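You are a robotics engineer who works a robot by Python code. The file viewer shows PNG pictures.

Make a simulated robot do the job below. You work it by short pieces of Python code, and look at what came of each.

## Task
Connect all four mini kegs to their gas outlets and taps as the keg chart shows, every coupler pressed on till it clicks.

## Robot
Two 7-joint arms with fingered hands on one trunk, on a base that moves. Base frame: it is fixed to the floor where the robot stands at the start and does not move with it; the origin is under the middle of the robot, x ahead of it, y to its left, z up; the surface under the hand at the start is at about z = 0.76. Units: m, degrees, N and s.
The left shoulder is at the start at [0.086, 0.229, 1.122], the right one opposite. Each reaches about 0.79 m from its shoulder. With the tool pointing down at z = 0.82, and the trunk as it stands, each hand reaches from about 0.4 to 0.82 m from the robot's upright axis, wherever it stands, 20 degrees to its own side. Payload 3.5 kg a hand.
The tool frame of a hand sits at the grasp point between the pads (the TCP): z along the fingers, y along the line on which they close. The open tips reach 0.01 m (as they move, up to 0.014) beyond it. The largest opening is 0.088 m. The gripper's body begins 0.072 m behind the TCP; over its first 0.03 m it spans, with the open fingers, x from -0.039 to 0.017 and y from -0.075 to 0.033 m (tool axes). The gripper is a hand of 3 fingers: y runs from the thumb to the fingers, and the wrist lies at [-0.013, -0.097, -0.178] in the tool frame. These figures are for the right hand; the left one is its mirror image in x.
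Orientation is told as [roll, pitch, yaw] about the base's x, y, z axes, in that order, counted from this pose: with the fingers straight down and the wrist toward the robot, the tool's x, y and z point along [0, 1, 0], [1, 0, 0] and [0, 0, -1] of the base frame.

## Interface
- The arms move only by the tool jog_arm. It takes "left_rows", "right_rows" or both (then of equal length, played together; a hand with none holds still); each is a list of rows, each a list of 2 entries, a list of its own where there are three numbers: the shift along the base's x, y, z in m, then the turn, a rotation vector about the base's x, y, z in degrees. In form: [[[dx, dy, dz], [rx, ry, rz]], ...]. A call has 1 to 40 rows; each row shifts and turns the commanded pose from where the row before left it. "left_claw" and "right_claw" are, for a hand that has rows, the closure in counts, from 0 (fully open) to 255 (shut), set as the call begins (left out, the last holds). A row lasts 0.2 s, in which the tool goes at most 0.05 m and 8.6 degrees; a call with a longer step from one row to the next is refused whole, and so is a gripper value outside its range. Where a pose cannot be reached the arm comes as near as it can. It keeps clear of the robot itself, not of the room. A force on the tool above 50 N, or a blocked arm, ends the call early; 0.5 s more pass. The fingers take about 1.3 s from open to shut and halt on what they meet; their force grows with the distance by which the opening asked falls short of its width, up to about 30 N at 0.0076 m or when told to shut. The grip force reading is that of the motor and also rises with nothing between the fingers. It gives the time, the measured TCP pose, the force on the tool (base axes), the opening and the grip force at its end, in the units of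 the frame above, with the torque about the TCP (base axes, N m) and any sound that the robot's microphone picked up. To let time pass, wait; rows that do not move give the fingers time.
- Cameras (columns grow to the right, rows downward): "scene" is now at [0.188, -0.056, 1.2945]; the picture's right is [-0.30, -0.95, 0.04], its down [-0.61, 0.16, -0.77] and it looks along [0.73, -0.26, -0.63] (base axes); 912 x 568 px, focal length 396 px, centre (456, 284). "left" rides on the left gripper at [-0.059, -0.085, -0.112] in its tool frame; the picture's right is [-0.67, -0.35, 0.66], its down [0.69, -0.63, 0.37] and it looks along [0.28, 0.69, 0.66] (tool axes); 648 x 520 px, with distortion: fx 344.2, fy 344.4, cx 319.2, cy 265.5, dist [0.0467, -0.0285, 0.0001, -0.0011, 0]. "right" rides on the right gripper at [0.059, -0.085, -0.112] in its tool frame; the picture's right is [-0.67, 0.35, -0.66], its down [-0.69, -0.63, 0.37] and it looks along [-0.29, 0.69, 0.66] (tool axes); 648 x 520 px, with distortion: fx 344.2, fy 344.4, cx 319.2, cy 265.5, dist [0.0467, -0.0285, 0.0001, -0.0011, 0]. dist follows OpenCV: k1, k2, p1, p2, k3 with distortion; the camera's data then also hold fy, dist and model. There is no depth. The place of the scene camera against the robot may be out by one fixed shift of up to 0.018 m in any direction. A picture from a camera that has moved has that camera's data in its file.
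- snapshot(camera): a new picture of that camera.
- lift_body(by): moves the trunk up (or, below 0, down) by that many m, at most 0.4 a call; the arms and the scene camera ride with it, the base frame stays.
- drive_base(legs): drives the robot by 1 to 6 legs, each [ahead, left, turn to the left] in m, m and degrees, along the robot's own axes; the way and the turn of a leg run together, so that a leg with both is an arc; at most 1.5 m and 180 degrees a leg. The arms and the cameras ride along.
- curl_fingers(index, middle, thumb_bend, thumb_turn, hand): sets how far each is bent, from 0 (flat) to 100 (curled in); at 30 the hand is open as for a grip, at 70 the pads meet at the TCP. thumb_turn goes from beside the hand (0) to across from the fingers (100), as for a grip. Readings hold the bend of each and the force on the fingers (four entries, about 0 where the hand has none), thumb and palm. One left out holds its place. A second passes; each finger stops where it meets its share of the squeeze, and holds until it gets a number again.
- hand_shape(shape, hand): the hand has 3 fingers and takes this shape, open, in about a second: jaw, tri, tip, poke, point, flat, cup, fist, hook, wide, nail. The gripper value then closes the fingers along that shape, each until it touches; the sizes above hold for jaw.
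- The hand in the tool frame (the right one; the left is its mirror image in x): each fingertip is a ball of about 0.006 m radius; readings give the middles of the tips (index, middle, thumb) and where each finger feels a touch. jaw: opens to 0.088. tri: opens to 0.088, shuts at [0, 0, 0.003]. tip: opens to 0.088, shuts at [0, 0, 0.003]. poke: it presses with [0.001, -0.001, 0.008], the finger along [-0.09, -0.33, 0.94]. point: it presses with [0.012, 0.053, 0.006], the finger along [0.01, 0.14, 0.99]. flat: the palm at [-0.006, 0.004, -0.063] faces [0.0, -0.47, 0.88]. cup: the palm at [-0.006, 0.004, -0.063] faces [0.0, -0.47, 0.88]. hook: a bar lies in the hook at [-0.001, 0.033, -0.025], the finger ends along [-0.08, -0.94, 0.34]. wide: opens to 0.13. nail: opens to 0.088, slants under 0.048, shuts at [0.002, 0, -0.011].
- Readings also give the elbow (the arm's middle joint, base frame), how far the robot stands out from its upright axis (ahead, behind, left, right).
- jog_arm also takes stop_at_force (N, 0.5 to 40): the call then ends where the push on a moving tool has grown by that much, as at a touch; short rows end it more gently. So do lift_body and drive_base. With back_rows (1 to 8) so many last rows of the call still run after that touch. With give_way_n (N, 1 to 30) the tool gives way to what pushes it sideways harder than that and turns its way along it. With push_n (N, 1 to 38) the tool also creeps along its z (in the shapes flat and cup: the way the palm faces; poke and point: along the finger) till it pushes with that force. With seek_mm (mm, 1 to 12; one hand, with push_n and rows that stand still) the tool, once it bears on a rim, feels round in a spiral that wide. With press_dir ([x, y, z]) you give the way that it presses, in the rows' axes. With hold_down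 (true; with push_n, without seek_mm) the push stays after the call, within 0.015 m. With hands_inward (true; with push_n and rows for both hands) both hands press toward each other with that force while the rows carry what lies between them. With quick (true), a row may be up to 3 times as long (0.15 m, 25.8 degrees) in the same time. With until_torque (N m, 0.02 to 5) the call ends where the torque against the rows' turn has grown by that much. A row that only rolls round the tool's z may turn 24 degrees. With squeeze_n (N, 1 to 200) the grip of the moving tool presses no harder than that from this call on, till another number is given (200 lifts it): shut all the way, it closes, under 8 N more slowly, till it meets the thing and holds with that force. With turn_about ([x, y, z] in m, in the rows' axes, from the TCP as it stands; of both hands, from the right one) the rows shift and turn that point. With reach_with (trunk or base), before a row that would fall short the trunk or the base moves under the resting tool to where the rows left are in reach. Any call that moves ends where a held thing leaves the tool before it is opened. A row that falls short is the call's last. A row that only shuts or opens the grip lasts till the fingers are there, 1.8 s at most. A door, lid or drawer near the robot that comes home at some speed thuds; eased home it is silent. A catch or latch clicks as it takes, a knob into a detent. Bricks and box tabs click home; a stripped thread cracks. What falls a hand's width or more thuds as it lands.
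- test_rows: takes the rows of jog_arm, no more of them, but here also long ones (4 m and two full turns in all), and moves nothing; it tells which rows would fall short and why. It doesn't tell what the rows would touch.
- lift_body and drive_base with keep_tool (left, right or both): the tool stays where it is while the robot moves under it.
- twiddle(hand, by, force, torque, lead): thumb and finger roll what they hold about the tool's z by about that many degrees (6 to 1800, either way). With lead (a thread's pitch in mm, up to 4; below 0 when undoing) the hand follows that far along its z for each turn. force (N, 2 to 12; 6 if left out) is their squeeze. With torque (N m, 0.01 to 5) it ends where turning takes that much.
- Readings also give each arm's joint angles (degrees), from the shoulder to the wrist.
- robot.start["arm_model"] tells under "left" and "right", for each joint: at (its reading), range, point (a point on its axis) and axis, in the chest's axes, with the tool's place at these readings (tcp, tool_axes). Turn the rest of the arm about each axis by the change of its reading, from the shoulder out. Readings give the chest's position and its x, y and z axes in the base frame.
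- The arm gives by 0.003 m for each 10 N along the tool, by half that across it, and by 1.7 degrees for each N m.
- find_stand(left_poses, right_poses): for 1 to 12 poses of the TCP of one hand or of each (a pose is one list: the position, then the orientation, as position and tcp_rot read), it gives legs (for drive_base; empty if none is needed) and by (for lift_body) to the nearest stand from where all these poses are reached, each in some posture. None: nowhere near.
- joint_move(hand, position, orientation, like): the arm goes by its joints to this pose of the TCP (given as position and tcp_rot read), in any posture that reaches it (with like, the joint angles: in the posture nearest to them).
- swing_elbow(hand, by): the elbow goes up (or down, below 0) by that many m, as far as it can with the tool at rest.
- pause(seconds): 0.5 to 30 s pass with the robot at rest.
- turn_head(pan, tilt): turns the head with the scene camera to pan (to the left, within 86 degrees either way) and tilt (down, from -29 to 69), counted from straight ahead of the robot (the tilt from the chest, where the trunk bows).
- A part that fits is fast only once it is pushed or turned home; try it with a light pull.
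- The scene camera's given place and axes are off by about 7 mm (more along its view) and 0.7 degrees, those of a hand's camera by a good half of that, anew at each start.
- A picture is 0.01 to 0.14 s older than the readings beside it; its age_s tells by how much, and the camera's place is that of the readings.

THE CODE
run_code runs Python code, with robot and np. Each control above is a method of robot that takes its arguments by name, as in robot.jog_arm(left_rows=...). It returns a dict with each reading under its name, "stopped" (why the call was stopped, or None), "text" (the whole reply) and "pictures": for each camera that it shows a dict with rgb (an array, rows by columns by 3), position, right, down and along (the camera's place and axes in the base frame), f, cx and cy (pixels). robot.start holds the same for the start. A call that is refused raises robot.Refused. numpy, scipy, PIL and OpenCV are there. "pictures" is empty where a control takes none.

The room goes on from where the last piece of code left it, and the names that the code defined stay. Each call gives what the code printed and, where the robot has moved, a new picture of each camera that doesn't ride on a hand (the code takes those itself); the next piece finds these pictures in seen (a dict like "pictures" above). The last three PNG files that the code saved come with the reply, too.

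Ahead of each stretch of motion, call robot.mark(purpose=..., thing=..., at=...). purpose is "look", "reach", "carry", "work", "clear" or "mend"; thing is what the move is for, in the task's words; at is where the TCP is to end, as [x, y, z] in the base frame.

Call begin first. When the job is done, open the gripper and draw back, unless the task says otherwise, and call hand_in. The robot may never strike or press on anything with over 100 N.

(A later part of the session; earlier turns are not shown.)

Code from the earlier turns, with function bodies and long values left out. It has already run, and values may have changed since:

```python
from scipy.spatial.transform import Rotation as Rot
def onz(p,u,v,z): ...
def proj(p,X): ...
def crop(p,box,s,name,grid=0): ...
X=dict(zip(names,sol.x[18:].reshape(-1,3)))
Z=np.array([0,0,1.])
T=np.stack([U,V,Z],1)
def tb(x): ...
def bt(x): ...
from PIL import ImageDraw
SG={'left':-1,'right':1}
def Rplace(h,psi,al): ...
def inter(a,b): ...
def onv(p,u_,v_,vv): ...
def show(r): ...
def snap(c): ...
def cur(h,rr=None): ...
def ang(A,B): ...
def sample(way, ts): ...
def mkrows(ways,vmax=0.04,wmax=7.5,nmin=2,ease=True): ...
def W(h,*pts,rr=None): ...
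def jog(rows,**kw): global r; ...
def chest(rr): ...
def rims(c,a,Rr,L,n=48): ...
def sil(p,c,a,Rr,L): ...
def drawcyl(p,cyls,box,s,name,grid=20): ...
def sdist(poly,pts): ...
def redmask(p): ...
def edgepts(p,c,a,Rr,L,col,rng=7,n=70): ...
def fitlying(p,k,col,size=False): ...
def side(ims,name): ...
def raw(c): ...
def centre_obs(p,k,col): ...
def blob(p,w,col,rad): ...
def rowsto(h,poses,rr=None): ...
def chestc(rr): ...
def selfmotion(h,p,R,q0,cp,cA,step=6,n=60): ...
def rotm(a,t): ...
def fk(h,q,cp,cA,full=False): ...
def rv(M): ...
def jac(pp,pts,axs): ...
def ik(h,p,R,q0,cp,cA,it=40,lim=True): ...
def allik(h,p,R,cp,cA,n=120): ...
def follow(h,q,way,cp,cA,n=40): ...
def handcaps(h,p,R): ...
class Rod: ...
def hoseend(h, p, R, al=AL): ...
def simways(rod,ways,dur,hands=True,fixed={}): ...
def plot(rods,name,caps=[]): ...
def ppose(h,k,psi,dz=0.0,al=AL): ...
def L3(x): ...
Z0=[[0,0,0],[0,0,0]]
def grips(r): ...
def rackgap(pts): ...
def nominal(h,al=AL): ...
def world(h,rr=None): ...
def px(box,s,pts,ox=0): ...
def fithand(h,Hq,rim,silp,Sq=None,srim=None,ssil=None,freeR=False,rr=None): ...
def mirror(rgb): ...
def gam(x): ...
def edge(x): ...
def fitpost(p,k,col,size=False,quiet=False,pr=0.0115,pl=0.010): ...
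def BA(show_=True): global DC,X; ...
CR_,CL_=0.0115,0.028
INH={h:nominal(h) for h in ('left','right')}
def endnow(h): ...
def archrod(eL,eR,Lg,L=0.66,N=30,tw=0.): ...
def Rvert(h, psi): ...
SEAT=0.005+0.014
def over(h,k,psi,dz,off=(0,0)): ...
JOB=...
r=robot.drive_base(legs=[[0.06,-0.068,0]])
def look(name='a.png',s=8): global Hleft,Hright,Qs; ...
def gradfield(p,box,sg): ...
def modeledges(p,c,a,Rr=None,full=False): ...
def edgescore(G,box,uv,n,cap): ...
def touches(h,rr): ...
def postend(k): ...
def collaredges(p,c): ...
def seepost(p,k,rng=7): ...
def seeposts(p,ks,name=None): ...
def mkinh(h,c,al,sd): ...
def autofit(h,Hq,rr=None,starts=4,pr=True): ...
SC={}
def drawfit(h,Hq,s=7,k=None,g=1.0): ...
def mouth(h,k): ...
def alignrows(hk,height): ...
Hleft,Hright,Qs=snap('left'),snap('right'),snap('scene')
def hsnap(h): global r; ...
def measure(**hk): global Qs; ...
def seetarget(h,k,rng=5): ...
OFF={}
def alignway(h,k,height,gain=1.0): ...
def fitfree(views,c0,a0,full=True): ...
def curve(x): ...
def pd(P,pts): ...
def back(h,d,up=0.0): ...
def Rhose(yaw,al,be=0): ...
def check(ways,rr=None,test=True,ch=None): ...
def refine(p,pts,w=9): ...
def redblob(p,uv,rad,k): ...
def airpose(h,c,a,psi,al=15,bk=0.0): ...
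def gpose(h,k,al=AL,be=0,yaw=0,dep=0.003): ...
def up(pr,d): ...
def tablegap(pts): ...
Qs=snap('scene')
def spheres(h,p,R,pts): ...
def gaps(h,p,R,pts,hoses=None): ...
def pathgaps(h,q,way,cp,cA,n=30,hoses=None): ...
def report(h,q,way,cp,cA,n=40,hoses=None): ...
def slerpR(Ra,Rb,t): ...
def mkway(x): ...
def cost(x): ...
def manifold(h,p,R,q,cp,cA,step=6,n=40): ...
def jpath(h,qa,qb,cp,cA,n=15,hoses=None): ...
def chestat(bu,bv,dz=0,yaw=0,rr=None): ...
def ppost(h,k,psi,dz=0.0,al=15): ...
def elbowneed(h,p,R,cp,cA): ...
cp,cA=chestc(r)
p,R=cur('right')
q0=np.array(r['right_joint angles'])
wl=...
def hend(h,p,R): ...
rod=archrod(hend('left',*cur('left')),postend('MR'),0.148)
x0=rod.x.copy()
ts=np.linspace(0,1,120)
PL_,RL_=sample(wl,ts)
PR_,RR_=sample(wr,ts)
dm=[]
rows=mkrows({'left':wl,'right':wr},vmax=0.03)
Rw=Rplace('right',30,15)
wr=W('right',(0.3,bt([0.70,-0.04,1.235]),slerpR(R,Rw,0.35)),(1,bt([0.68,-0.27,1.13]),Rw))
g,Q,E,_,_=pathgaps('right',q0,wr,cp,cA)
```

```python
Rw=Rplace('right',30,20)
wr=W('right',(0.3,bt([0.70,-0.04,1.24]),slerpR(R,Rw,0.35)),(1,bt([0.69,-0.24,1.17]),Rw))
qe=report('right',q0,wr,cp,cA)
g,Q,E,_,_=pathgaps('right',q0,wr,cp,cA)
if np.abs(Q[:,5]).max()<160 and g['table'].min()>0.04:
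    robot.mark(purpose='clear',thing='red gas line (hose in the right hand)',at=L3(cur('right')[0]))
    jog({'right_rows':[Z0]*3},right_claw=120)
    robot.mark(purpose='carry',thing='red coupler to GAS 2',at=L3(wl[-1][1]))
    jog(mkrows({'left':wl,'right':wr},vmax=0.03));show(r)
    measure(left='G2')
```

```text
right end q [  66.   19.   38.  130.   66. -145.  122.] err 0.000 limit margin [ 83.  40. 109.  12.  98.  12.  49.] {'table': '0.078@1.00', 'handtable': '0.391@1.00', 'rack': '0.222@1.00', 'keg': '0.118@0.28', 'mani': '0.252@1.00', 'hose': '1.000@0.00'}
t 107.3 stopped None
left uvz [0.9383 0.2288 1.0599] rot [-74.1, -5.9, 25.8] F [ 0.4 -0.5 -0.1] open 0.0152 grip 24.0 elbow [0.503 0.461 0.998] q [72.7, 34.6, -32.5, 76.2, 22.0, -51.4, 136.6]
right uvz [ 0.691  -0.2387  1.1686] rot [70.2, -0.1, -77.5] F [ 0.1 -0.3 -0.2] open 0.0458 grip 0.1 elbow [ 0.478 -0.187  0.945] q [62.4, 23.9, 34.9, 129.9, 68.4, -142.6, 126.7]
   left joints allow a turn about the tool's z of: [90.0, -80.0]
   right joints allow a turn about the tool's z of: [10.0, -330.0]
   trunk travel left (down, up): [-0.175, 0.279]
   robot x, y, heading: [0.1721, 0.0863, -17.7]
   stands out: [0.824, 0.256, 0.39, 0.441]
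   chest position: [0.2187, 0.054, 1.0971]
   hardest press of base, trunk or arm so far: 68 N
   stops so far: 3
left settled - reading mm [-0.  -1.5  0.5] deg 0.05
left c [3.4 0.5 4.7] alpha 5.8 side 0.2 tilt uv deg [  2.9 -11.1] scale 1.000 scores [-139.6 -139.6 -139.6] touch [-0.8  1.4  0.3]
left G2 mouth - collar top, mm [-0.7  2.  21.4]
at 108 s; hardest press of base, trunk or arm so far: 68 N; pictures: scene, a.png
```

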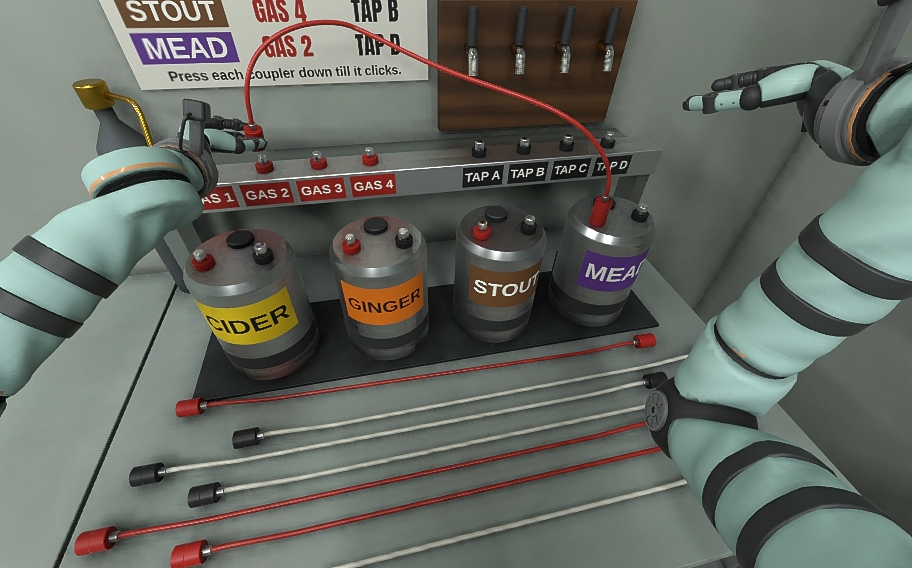

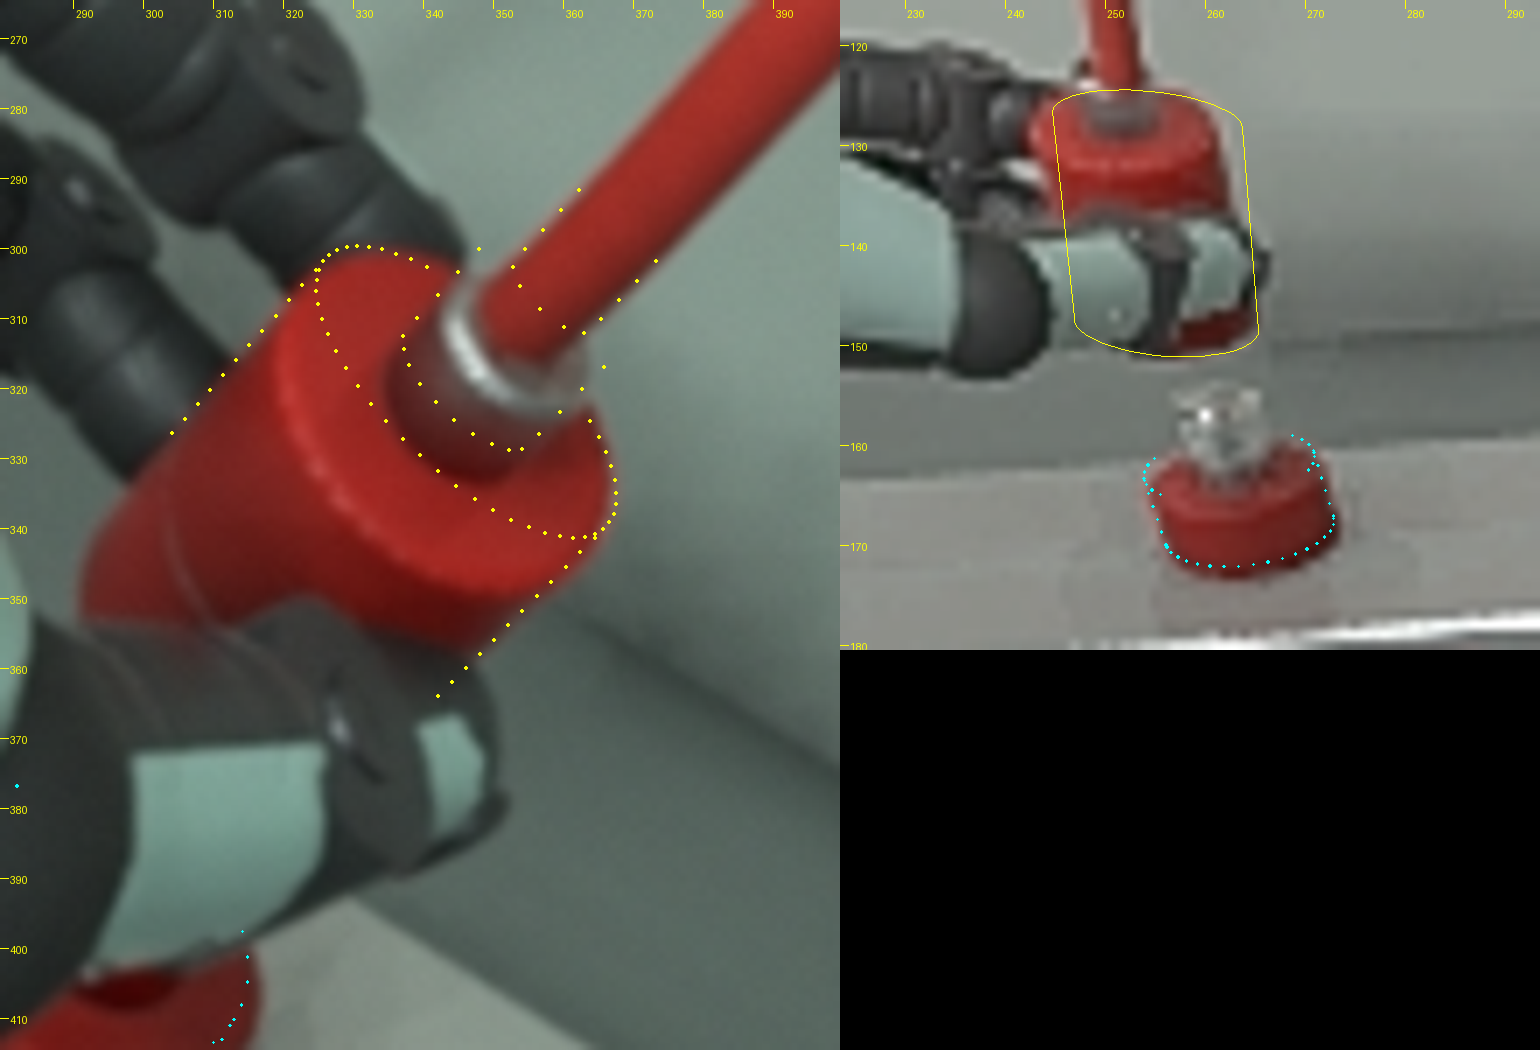

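```python
def autofit2(h,Hq,inits,rr=None,pr=True,starts=6):
    res=[]
    for I in inits:
        INH[h]=I;rr_=rr or r;p,R=cur(h,rr_);autofit(h,Hq,rr,starts=starts,pr=False);c,a=INH[h];o=R.T@(Hq['position']-p);c1=o+(c-o)/SC[h]
        box=(230,240,410,420);sc=edgescore(gradfield(Hq,box,1.0),box,*modeledges(Hq,p+R@c1,R@a),0.03);res.append((sc,c,a,SC[h]))
        if pr: print('  score %.1f'%sc,np.round(c*1000,1),'alpha %.1f side %.1f'%(np.degrees(np.arctan2(-a[2],SG[h]*a[0])),np.degrees(np.arcsin(a[1]))),'tilt',np.round(np.degrees(tb(R@a)[:2]),1),'scale %.3f'%SC[h])
    sc,c,a,s=max(res,key=lambda x:x[0]);INH[h]=(c,a);SC[h]=s
grips(r)
autofit2('left',Hleft,[mkinh('left',[2.5,0.2,3.4],16,5.7),mkinh('left',[4,0.2,3.4],16,0),mkinh('left',[4,0,2],22,0),mkinh('left',[5,0,3],12,3)])
mouth('left','G2');drawfit('left',Hleft,k='G2').save('a.png')
```

```text
left open 0.0152 ff [13.0, 9.7, 0.0, 0.1, 23.5, 0.0] tips [[-0.0063, 0.0142, 0.0032], [0.0112, 0.0148, 0.0031], [0.0016, -0.0135, 0.0026]] touch [[-0.0055, 0.0109, 0.0029], [0.0101, 0.013, 0.0041], [0.0021, -0.0107, 0.002]]
right open 0.0458 ff [0.0, 0.1, 0.0, 0.1, 0.1, 0.1] tips [[0.0044, 0.0291, 0.0023], [-0.0099, 0.0291, 0.0038], [0.0002, -0.0298, 0.0017]] touch None
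  score 141.8 [3.5 0.6 4.8] alpha 5.7 side 0.3 tilt [  3.  -11.1] scale 1.002
  score 168.0 [3.  1.  5.5] alpha 21.1 side -11.7 tilt [-16.1  -8.2] scale 0.996
  score 168.0 [3.  1.  5.4] alpha 21.1 side -11.7 tilt [-16.1  -8.3] scale 0.996
  score 168.0 [3.  1.  5.5] alpha 21.1 side -11.7 tilt [-16.1  -8.2] scale 0.996
left G2 mouth - collar top, mm [ 4.9  1.1 22. ]
at 108 s; hardest press of base, trunk or arm so far: 68 N; pictures: a.png
```

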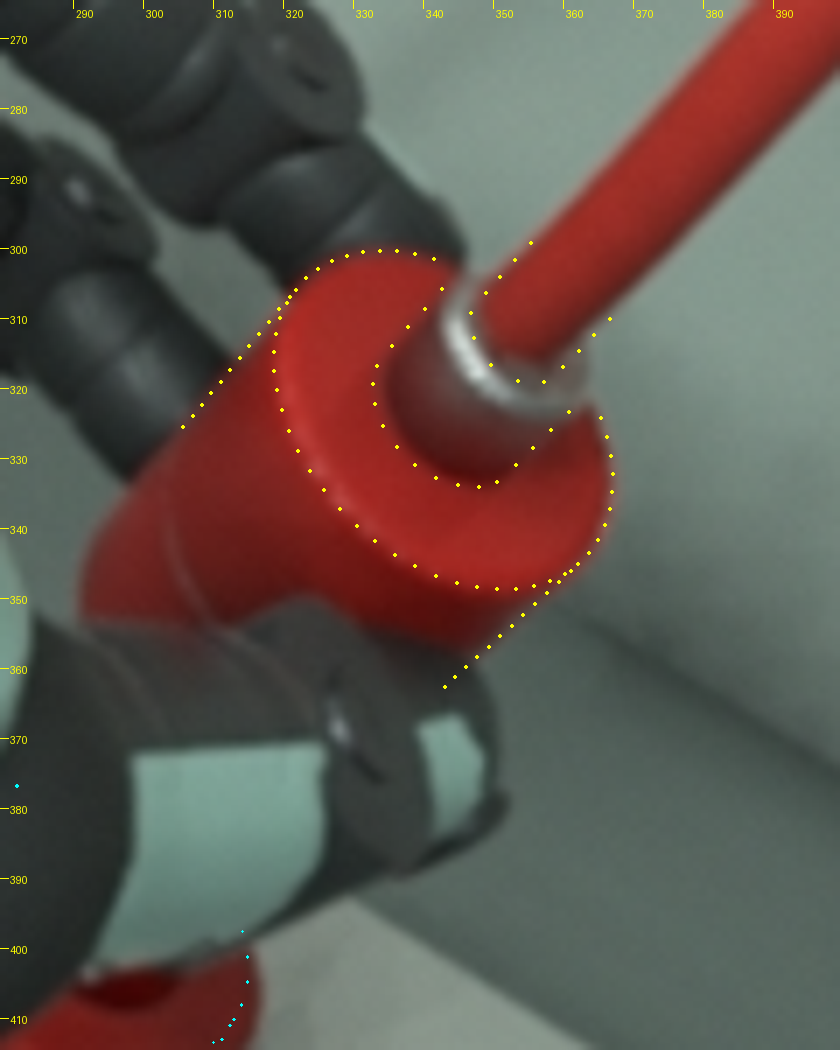

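```python
def measure(**hk):
    global Qs
    ims=[];Qs=snap('scene');sims=[]
    for h,k in hk.items():
        Hq=hsnap(h);c,a=INH[h];al=np.degrees(np.arctan2(-a[2],SG[h]*a[0]));sd=np.degrees(np.arcsin(a[1]))
        autofit2(h,Hq,[INH[h],mkinh(h,c*1000,al+6,sd-9),mkinh(h,c*1000,al-6,sd+9)],starts=3);mouth(h,k);ims.append(drawfit(h,Hq,k=k,g=1. if k[0]=='G' and k[1].isdigit() or k[1]=='R' else 0.55))
        u,v=proj(Qs,X[k+'c']+0.02*Z)[0].astype(int);box=(u-35,v-35,u+35,v+30);im=crop((255*(Qs['rgb']/255.)**0.75).astype(np.uint8),box,10,'/tmp/t.jpg',10);d=ImageDraw.Draw(im)
        hh=(sil(Qs,*world(h),CR_,CL_)-box[:2]+.5)*10;d.line([tuple(x) for x in np.vstack([hh,hh[:1]])],fill='yellow')
        for x,y in (collaredges(Qs,X[k+'c'])[0]-box[:2]+.5)*10: d.ellipse([x-1.2,y-1.2,x+1.2,y+1.2],fill='cyan')
        sims.append(im)
    if len(ims)==1: side(ims+sims,'a.png')
    else: side(ims,'a.png');side(sims,'b.png')
print(OFF)
w=alignway('left','G2',0.019,gain=1.1)
report('left',np.array(r['left_joint angles']),w,*chestc(r))
rows=mkrows({'left':w},wmax=5);print(len(rows['left_rows']))
jog(rows);show(r);grips(r)
measure(left='G2');seetarget('left','G2')
```

```text
{'MR': array([0.00030249, 0.00045162])}
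left end q [ 79.  35. -30.  71.  48. -65. 135.] err 0.000 limit margin [ 91.  57. 115.  68. 116.  99.  35.] {'table': '0.137@0.00', 'handtable': '0.273@0.00', 'rack': '1.000@0.00', 'keg': '0.067@0.00', 'mani': '0.026@1.00', 'hose': '1.000@0.00'}
6
t 110.0 stopped None
left uvz [0.9393 0.2292 1.0595] rot [-68.7, 13.3, 26.0] F [-0.3  0.  -0.7] open 0.0153 grip 23.7 elbow [0.517 0.45  1.024] q [78.3, 34.0, -29.0, 70.3, 48.3, -65.1, 133.8]
right uvz [ 0.6909 -0.2387  1.1686] rot [70.3, -0.1, -77.5] F [ 0.  -0.1 -0.6] open 0.0458 grip 0.1 elbow [ 0.478 -0.187  0.945] q [62.4, 23.9, 34.9, 129.9, 68.4, -142.6, 126.7]
   left joints allow a turn about the tool's z of: [100.0, -50.0]
   trunk travel left (down, up): [-0.175, 0.279]
   robot x, y, heading: [0.1721, 0.0863, -17.7]
   stands out: [0.824, 0.256, 0.379, 0.442]
   chest position: [0.2187, 0.054, 1.0971]
   hardest press of base, trunk or arm so far: 68 N
   stops so far: 3
left open 0.0153 ff [14.0, 7.8, 0.0, 0.0, 22.0, 0.0] tips [[-0.0038, 0.0143, 0.0033], [0.0096, 0.0141, 0.003], [0.0019, -0.0141, 0.002]] touch [[-0.0043, 0.0112, 0.0033], [0.0093, 0.0109, 0.0044], [0.0013, -0.0109, 0.0018]]
right open 0.0458 ff [0.0, 0.0, 0.0, 0.1, 0.0, 0.1] tips [[0.0044, 0.0291, 0.0023], [-0.0099, 0.0291, 0.0038], [0.0002, -0.0298, 0.0017]] touch None
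left settled - reading mm [ 0.7  0.5 -0.8] deg 0.13
  score 154.1 [ 2.2 -0.   3.5] alpha 15.9 side 0.1 tilt [13.4  5.1] scale 0.998
  score 134.9 [0.9 0.8 4.3] alpha 35.6 side -14.3 tilt [-10.4   8.8] scale 0.990
  score 154.2 [2.3 0.  3.5] alpha 15.7 side 0.1 tilt [13.5  5. ] scale 0.998
left G2 mouth - collar top, mm [-3.5  0.2 21. ]
post hidden
at 110 s; hardest press of base, trunk or arm so far: 68 N; pictures: scene, a.png
```

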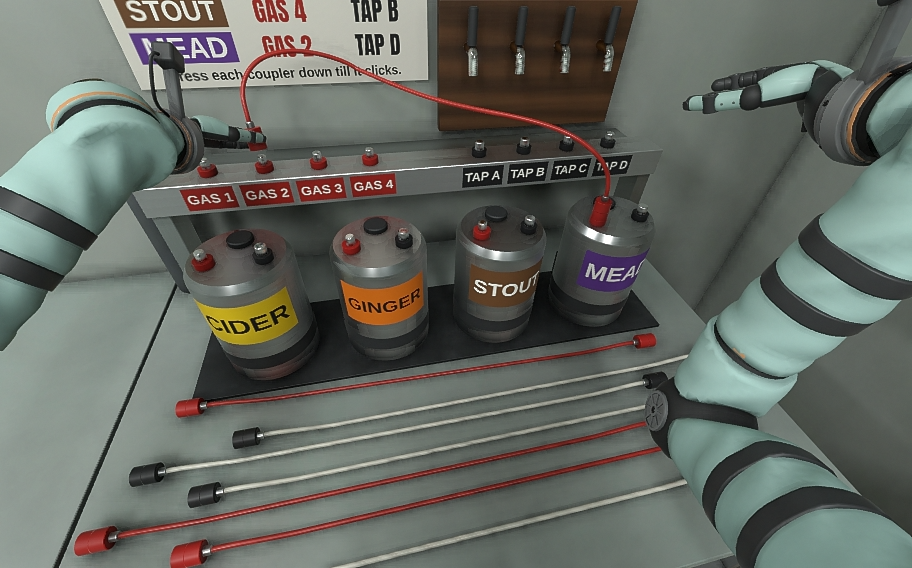

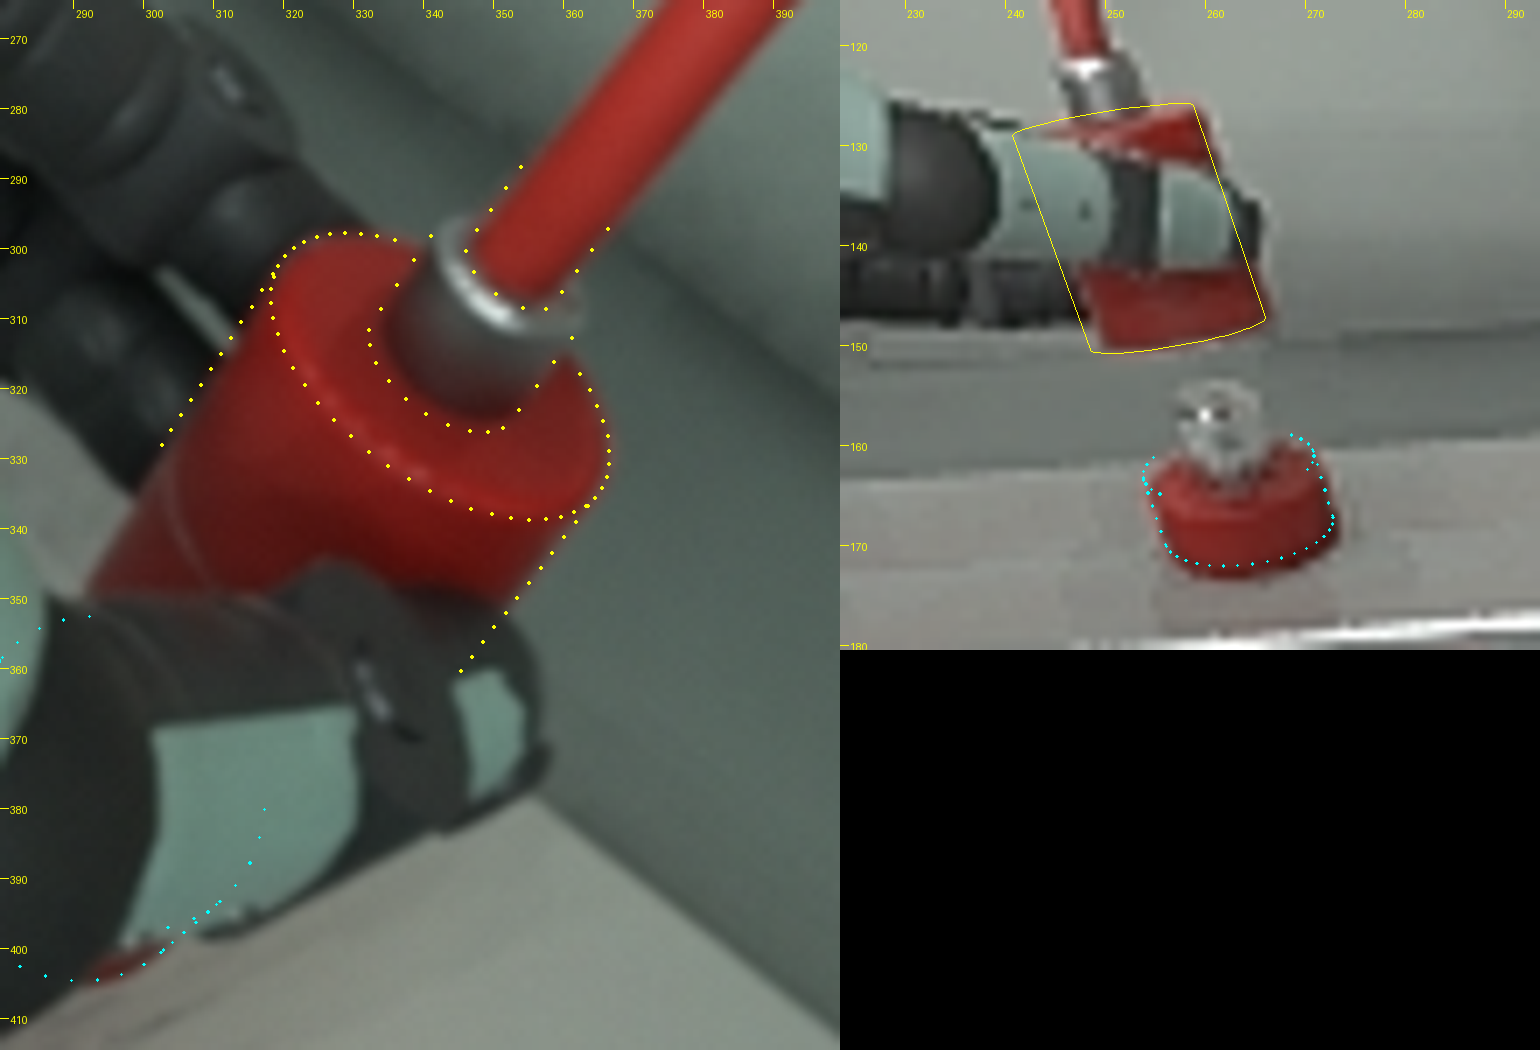

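```python
OFF['G2']=np.array([-0.0008,0.0])
w=alignway('left','G2',0.017,gain=0.8)
rows=mkrows({'left':w},wmax=4);print(len(rows['left_rows']))
jog(rows);grips(r)
measure(left='G2');seetarget('left','G2')
```

```text
3
left open 0.0152 ff [13.9, 7.6, 0.0, 0.1, 21.9, 0.0] tips [[-0.0038, 0.0143, 0.0033], [0.0096, 0.0141, 0.003], [-0.0003, -0.0145, 0.0018]] touch [[-0.0041, 0.0113, 0.0028], [0.0088, 0.011, 0.0041], [0.0009, -0.0112, 0.002]]
right open 0.0458 ff [0.0, 0.0, 0.1, 0.1, 0.0, 0.0] tips [[0.0044, 0.0291, 0.0023], [-0.0099, 0.0291, 0.0038], [0.0002, -0.0298, 0.0017]] touch None
left settled - reading mm [ 1.8 -0.4  0.5] deg 0.19
  score 154.7 [2.  0.  3.6] alpha 16.7 side 0.2 tilt [2.5 1.6] scale 0.998
  score 154.7 [2.  0.  3.6] alpha 16.7 side 0.2 tilt [2.4 1.6] scale 0.998
  score 149.1 [ 2.3 -0.1  3.5] alpha 13.3 side 2.6 tilt [6.5 0.7] scale 0.998
left G2 mouth - collar top, mm [-0.5 -0.9 17.3]
post hidden
at 111 s; hardest press of base, trunk or arm so far: 68 N; pictures: scene, a.png
```

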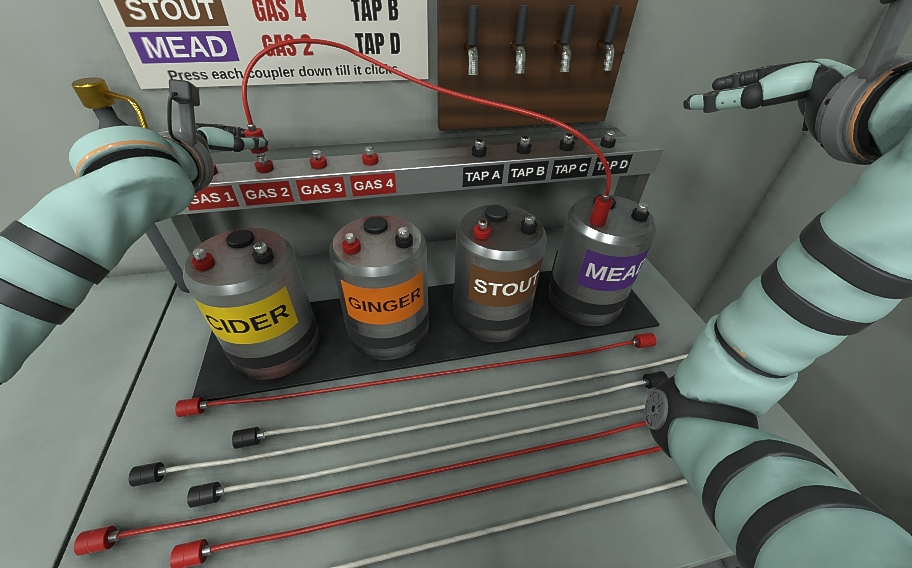

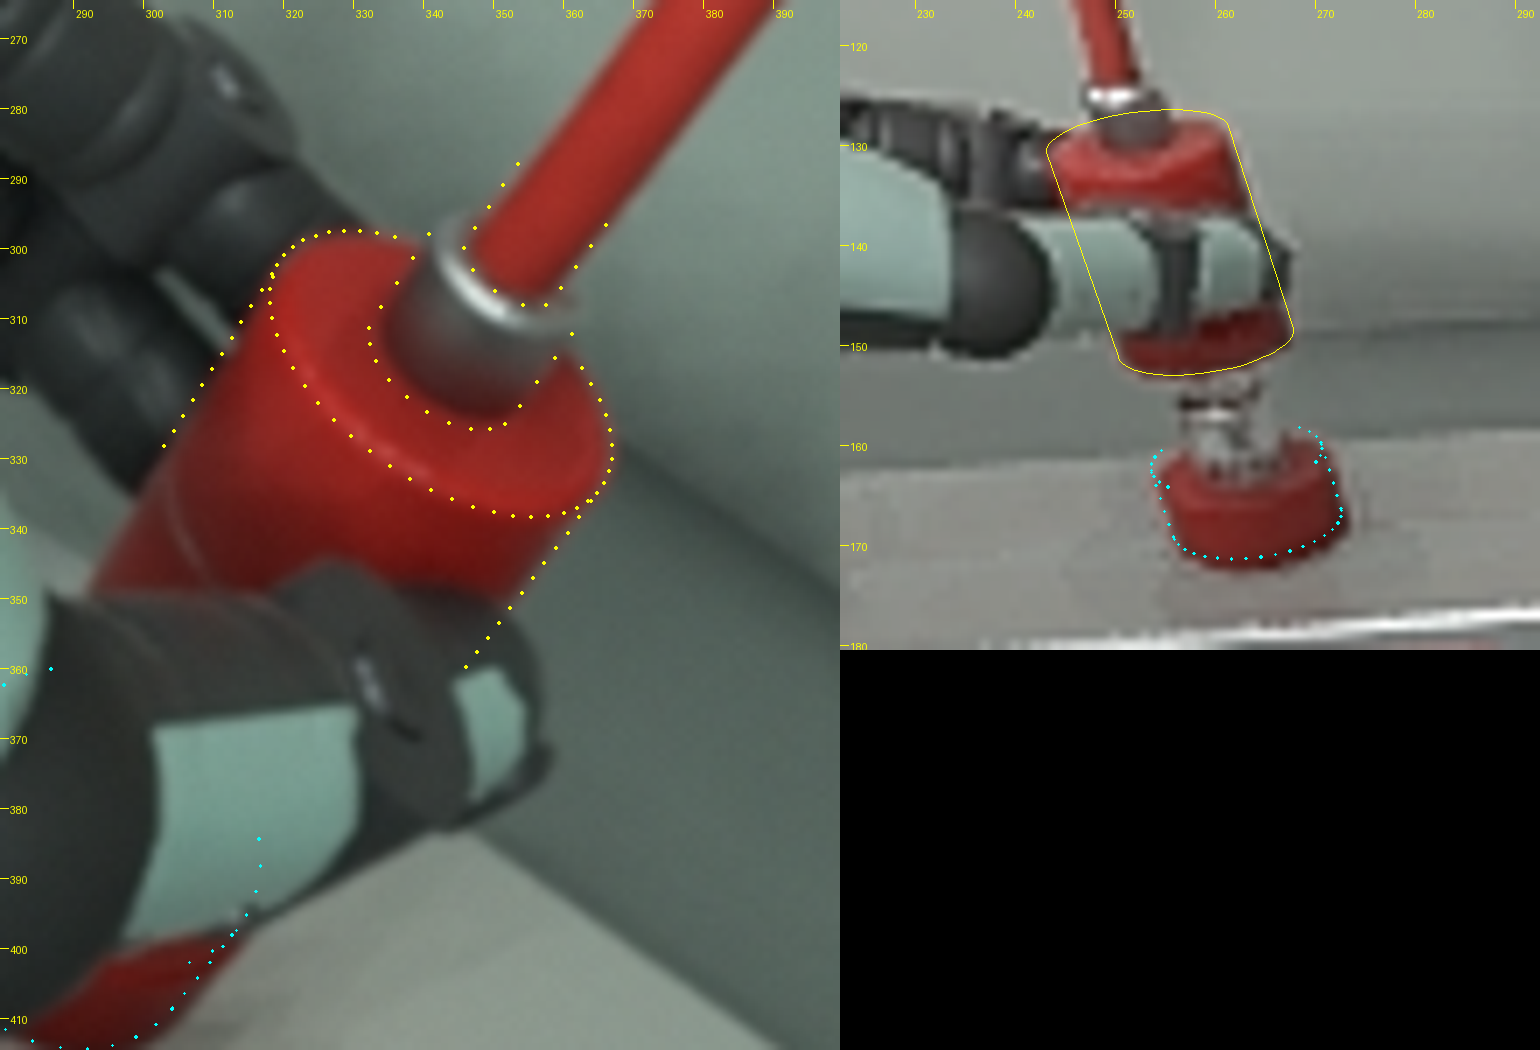

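```python
def seetarget(h,k,rng=5,draw=None):
    p=globals()['H'+h];c=X[k+'c'];uv,n=collaredges(p,c)
    keep=uv[:,1]>(np.interp(uv[:,0],[255,270,292,318,345,375,470],[300,380,390,400,408,418,375]) if h=='right' else np.interp(uv[:,0],[180,255,285,300,318,345,362,378],[375,415,412,403,397,386,372,300]))
    if keep.sum()<5: print('post hidden');return np.zeros(2)
    uv,n=uv[keep],n[keep];box=(200,300,460,520);G=gradfield(p,box,1.0)
    best=max((edgescore(G,box,uv+[a,b],n,0.06)-0.05*(a*a+b*b),a,b) for a in np.arange(-rng,rng+.1,.25) for b in np.arange(-rng,rng+.1,.25))
    w=onz(p,*(proj(p,c)[0]+best[1:]),c[2]);d=tb(w-c)[:2];print(k,'seen off by du,dv mm',np.round(d*1000,1),'px',best[1:],'pts',keep.sum(),'score',round(best[0]))
    if draw:
        b2=(250,370,400,470);im=crop((255*(p['rgb']/255.)**0.7).astype(np.uint8),b2,7,'/tmp/t.jpg',10);dr=ImageDraw.Draw(im)
        for x,y in (uv+best[1:]-b2[:2]+.5)*7: dr.ellipse([x-1.5,y-1.5,x+1.5,y+1.5],fill='cyan')
        im.save(draw)
    return d
d=seetarget('left','G2',draw='a.png')
```

```text
G2 seen off by du,dv mm [-0.1 -0.9] px (np.float64(1.5), np.float64(1.25)) pts 14 score 23
at 111 s; hardest press of base, trunk or arm so far: 68 N; pictures: a.png
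```

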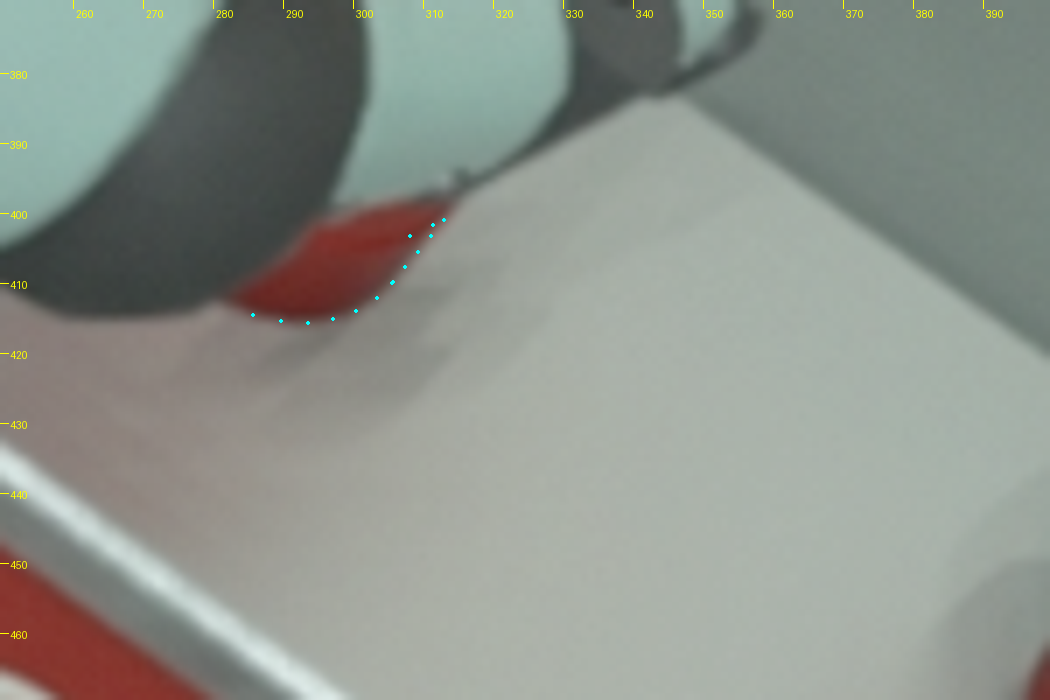

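```python
def down(hs,n,step=0.0012,**kw):
    return jog({h+'_rows':[[[0,0,-step],[0,0,0]]]*n for h in hs},**kw)
def brief(h,k):
    d=mouth(h,k);print('   stopped',r['stopped'],'F',np.round(tb(r[h+'_ft_force']),1),'open',r[h+'_opening'],[l for l in r['text'].split('\n') if 'hear' in l.lower() or 'sound' in l.lower()],'touch',r.get(h+'_touch'));return d
robot.mark(purpose='work',thing='red coupler on GAS 2',at=L3(cur('left')[0]-0.0173*Z))
down(['left'],16,stop_at_force=6);d=brief('left','G2')
measure(left='G2')
```

```text
left G2 mouth - collar top, mm [-0.8 -0.3  2.5]
   stopped stopped in row 16 (left hand): the force on the tool changed by as much as was asked; the commanded pose now lies on the row's line, as far along as the tool got F [2.  2.9 4. ] open 0.016 [] touch [[-0.0039, 0.0125, 0.0024], [0.0092, 0.0095, 0.0032], [-0.0008, -0.0108, 0.0022]]
left settled - reading mm [-0.5  0.9  2.1] deg 0.10
  score 151.4 [-0.   0.4  3.5] alpha 17.2 side 3.9 tilt [4.6 4.5] scale 0.996
  score 131.0 [-0.8  1.6  4.6] alpha 34.1 side -12.0 tilt [-18.2   5.4] scale 0.988
  score 151.4 [0.  0.4 3.5] alpha 17.1 side 4.0 tilt [4.7 4.5] scale 0.996
left G2 mouth - collar top, mm [-1.3 -0.2  6.5]
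at 115 s; hardest press of base, trunk or arm so far: 68 N; pictures: scene, a.png
```

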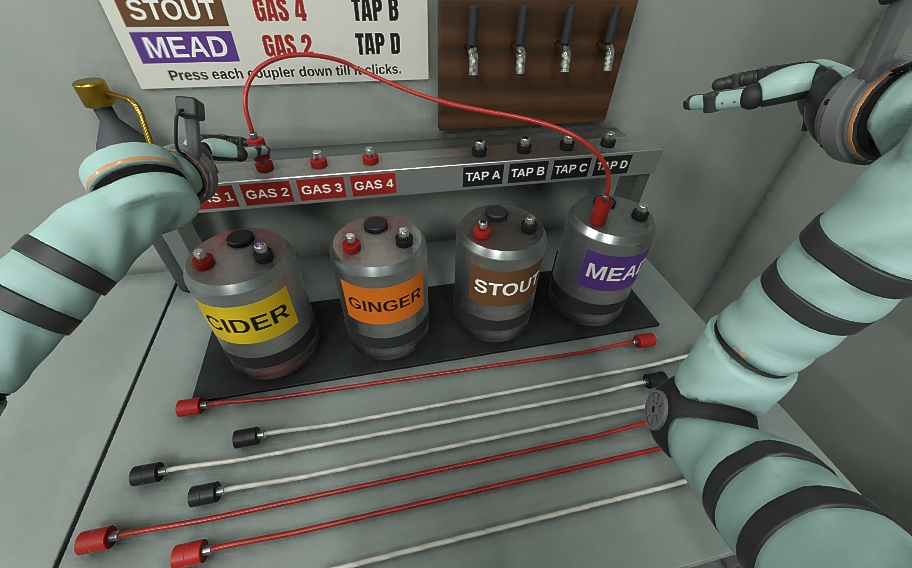

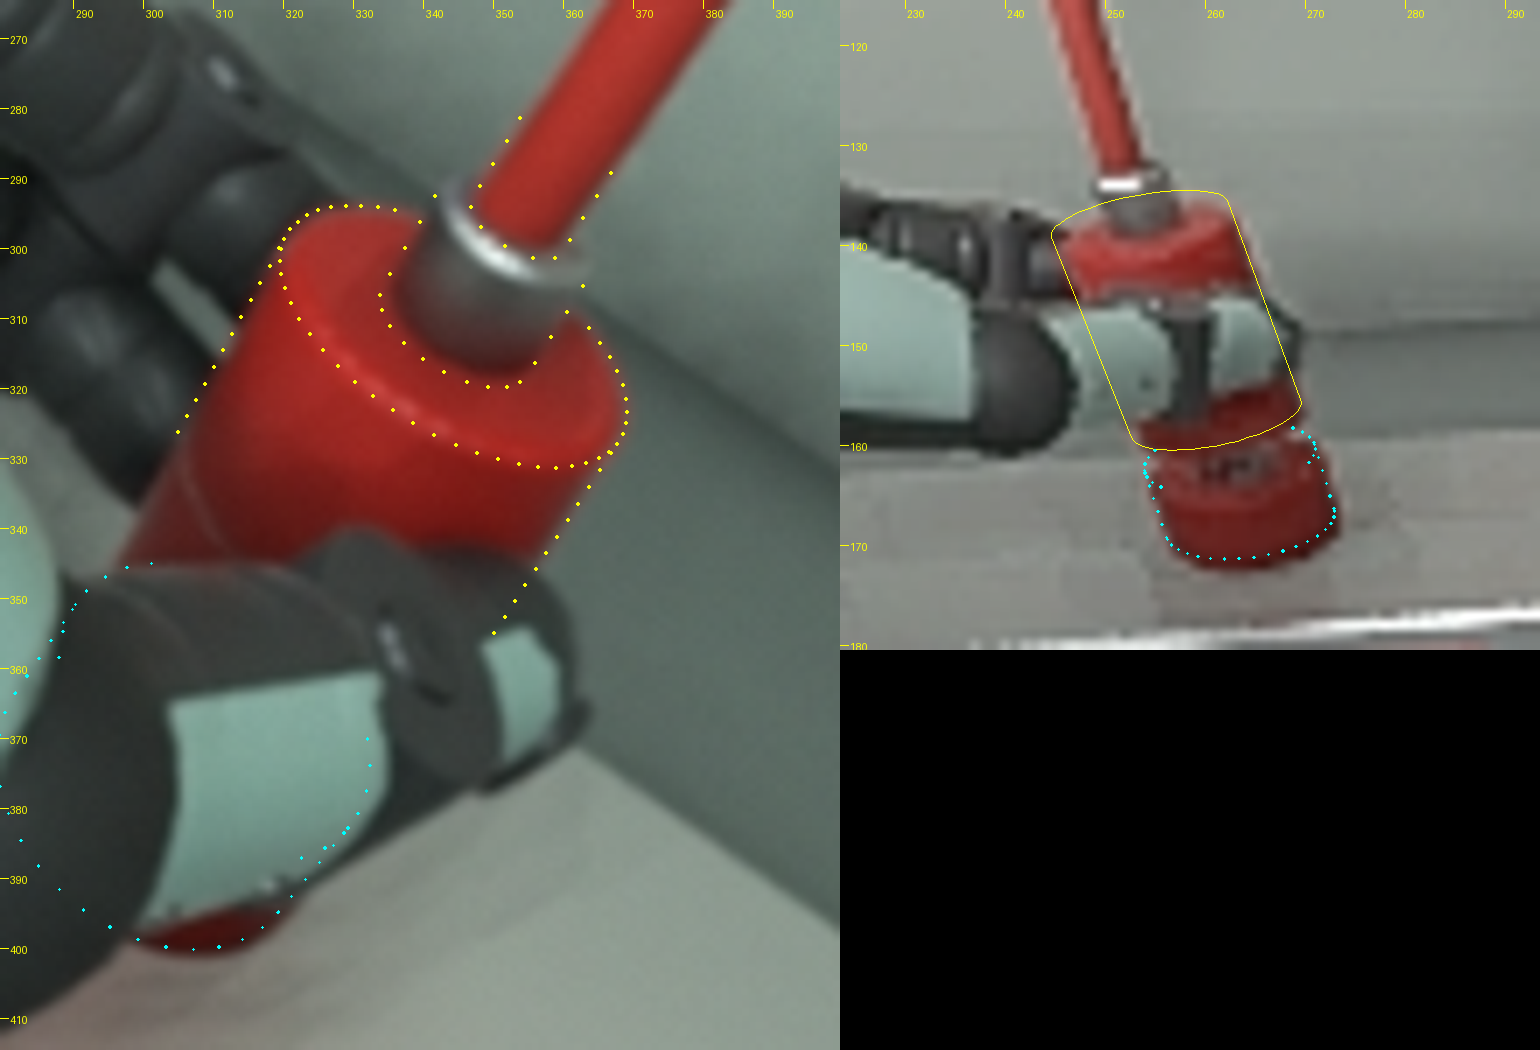

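```python
def rollrows(h,dz,n=4,gain=1.0):
    p,R=cur(h);c,a=world(h);w=np.cross(a,Z)*gain;m=c-a*CL_/2;Rr=Rot.from_rotvec(w).as_matrix();d=(m+Rr@(p-m))-p
    return [[L3((d+dz*Z)/n),L3(np.degrees(w)/n)]]*n
jog({'left_rows':rollrows('left',-0.003)+[[[0,0,-0.001],[0,0,0]]]*3},stop_at_force=7);brief('left','G2')
measure(left='G2')
```

```text
left G2 mouth - collar top, mm [-1.9  0.2  3.4]
   stopped stopped in row 7 (left hand): the force on the tool changed by as much as was asked; the commanded pose now lies on the row's line, as far along as the tool got F [0.2 1.3 2.7] open 0.016 [] touch [[-0.0063, 0.0126, 0.0028], [0.0087, 0.011, 0.0041], [-0.0014, -0.0115, 0.0015]]
left settled - reading mm [ 0.6 -1.7  0.7] deg 0.13
  score 157.0 [0.3 0.5 3.6] alpha 17.8 side 0.8 tilt [-2.9 -1.5] scale 0.994
  score 157.0 [0.2 0.5 3.6] alpha 17.9 side 0.7 tilt [-3.  -1.5] scale 0.994
  score 156.8 [0.2 0.4 3.5] alpha 17.8 side 0.8 tilt [-2.9 -1.5] scale 0.994
left G2 mouth - collar top, mm [-0.4 -1.   3.9]
at 117 s; hardest press of base, trunk or arm so far: 68 N; pictures: scene, a.png
```

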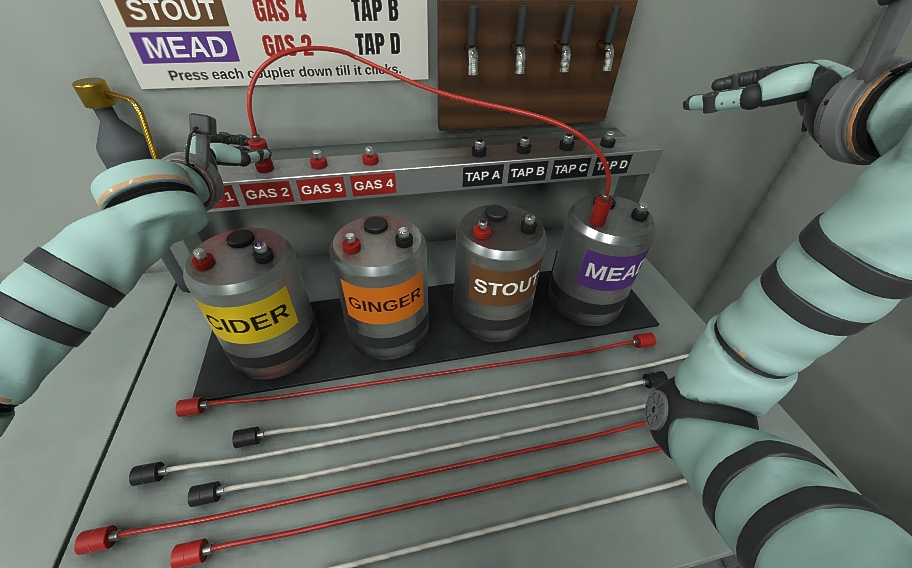

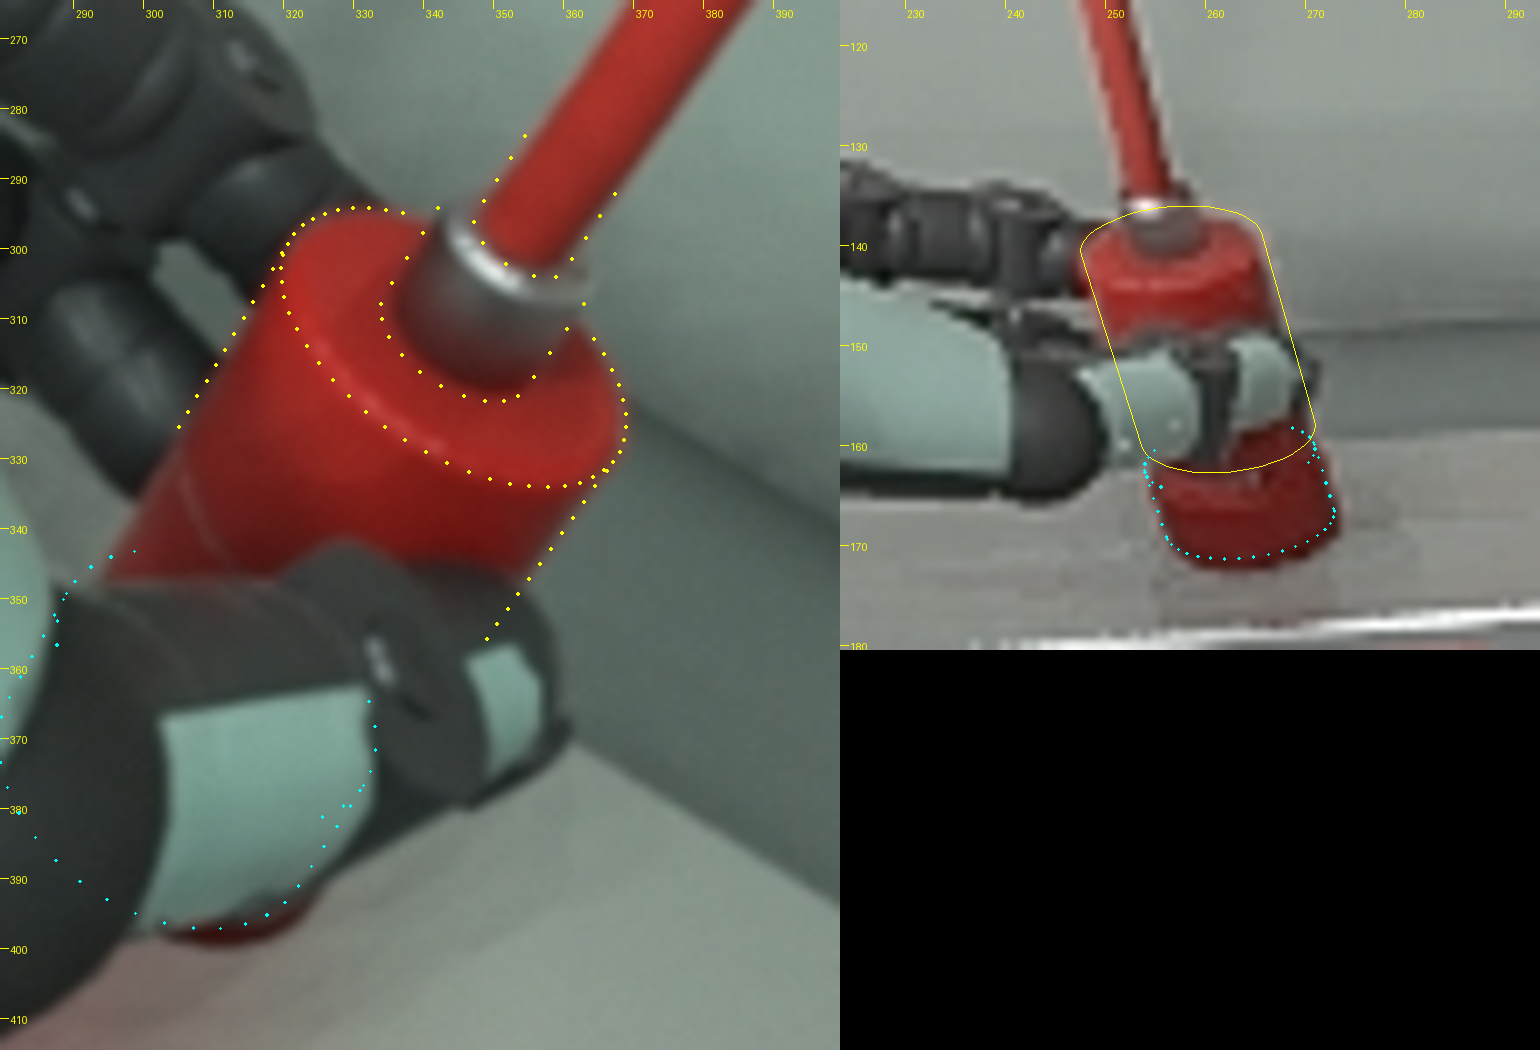

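```python
jog({'left_rows':[Z0]*5},push_n=20,press_dir=[0,0,-1]);show(r);brief('left','G2')
measure(left='G2')
```

```text
t 118.3 stopped None
left uvz [0.9367 0.2271 1.034 ] rot [-73.3, -3.9, 25.7] F [ 3.1  3.9 13.6] open 0.016 grip 24.3 elbow [0.497 0.458 0.987] q [70.8, 33.3, -32.2, 75.3, 21.5, -50.3, 136.2]
right uvz [ 0.6916 -0.2394  1.1699] rot [70.3, -0.1, -77.5] F [ 0.   0.2 -0.4] open 0.0458 grip 0.0 elbow [ 0.477 -0.189  0.945] q [62.4, 24.0, 34.8, 129.5, 68.0, -142.0, 126.3]
   left joints allow a turn about the tool's z of: [90.0, -80.0]
   trunk travel left (down, up): [-0.174, 0.28]
   robot x, y, heading: [0.1722, 0.0863, -17.7]
   stands out: [0.822, 0.256, 0.388, 0.441]
   chest position: [0.217, 0.0551, 1.0961]
   heard: snap
   hardest press of base, trunk or arm so far: 68 N
   stops so far: 3
left G2 mouth - collar top, mm [-1.2 -0.6 -2.1]
   stopped None F [ 3.1  3.9 13.6] open 0.016 ['heard: snap'] touch [[-0.0074, 0.0117, 0.0033], [0.0088, 0.0115, 0.004], [-0.0014, -0.0099, 0.0022]]
left settled - reading mm [-0.4  1.8  0.1] deg 0.20
  score 154.8 [-0.7  0.8  3.4] alpha 17.3 side 1.5 tilt [-2.2 -1.2] scale 0.996
  score 137.6 [-2.5  2.3  4.5] alpha 38.1 side -16.9 tilt [-28.4   0.8] scale 0.974
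  score 149.7 [-0.5  0.9  3.4] alpha 14.2 side 3.7 tilt [ 1.5 -2. ] scale 0.996
left G2 mouth - collar top, mm [-1.7  1.3 -1. ]
at 118 s; hardest press of base, trunk or arm so far: 68 N; pictures: scene, a.png
```

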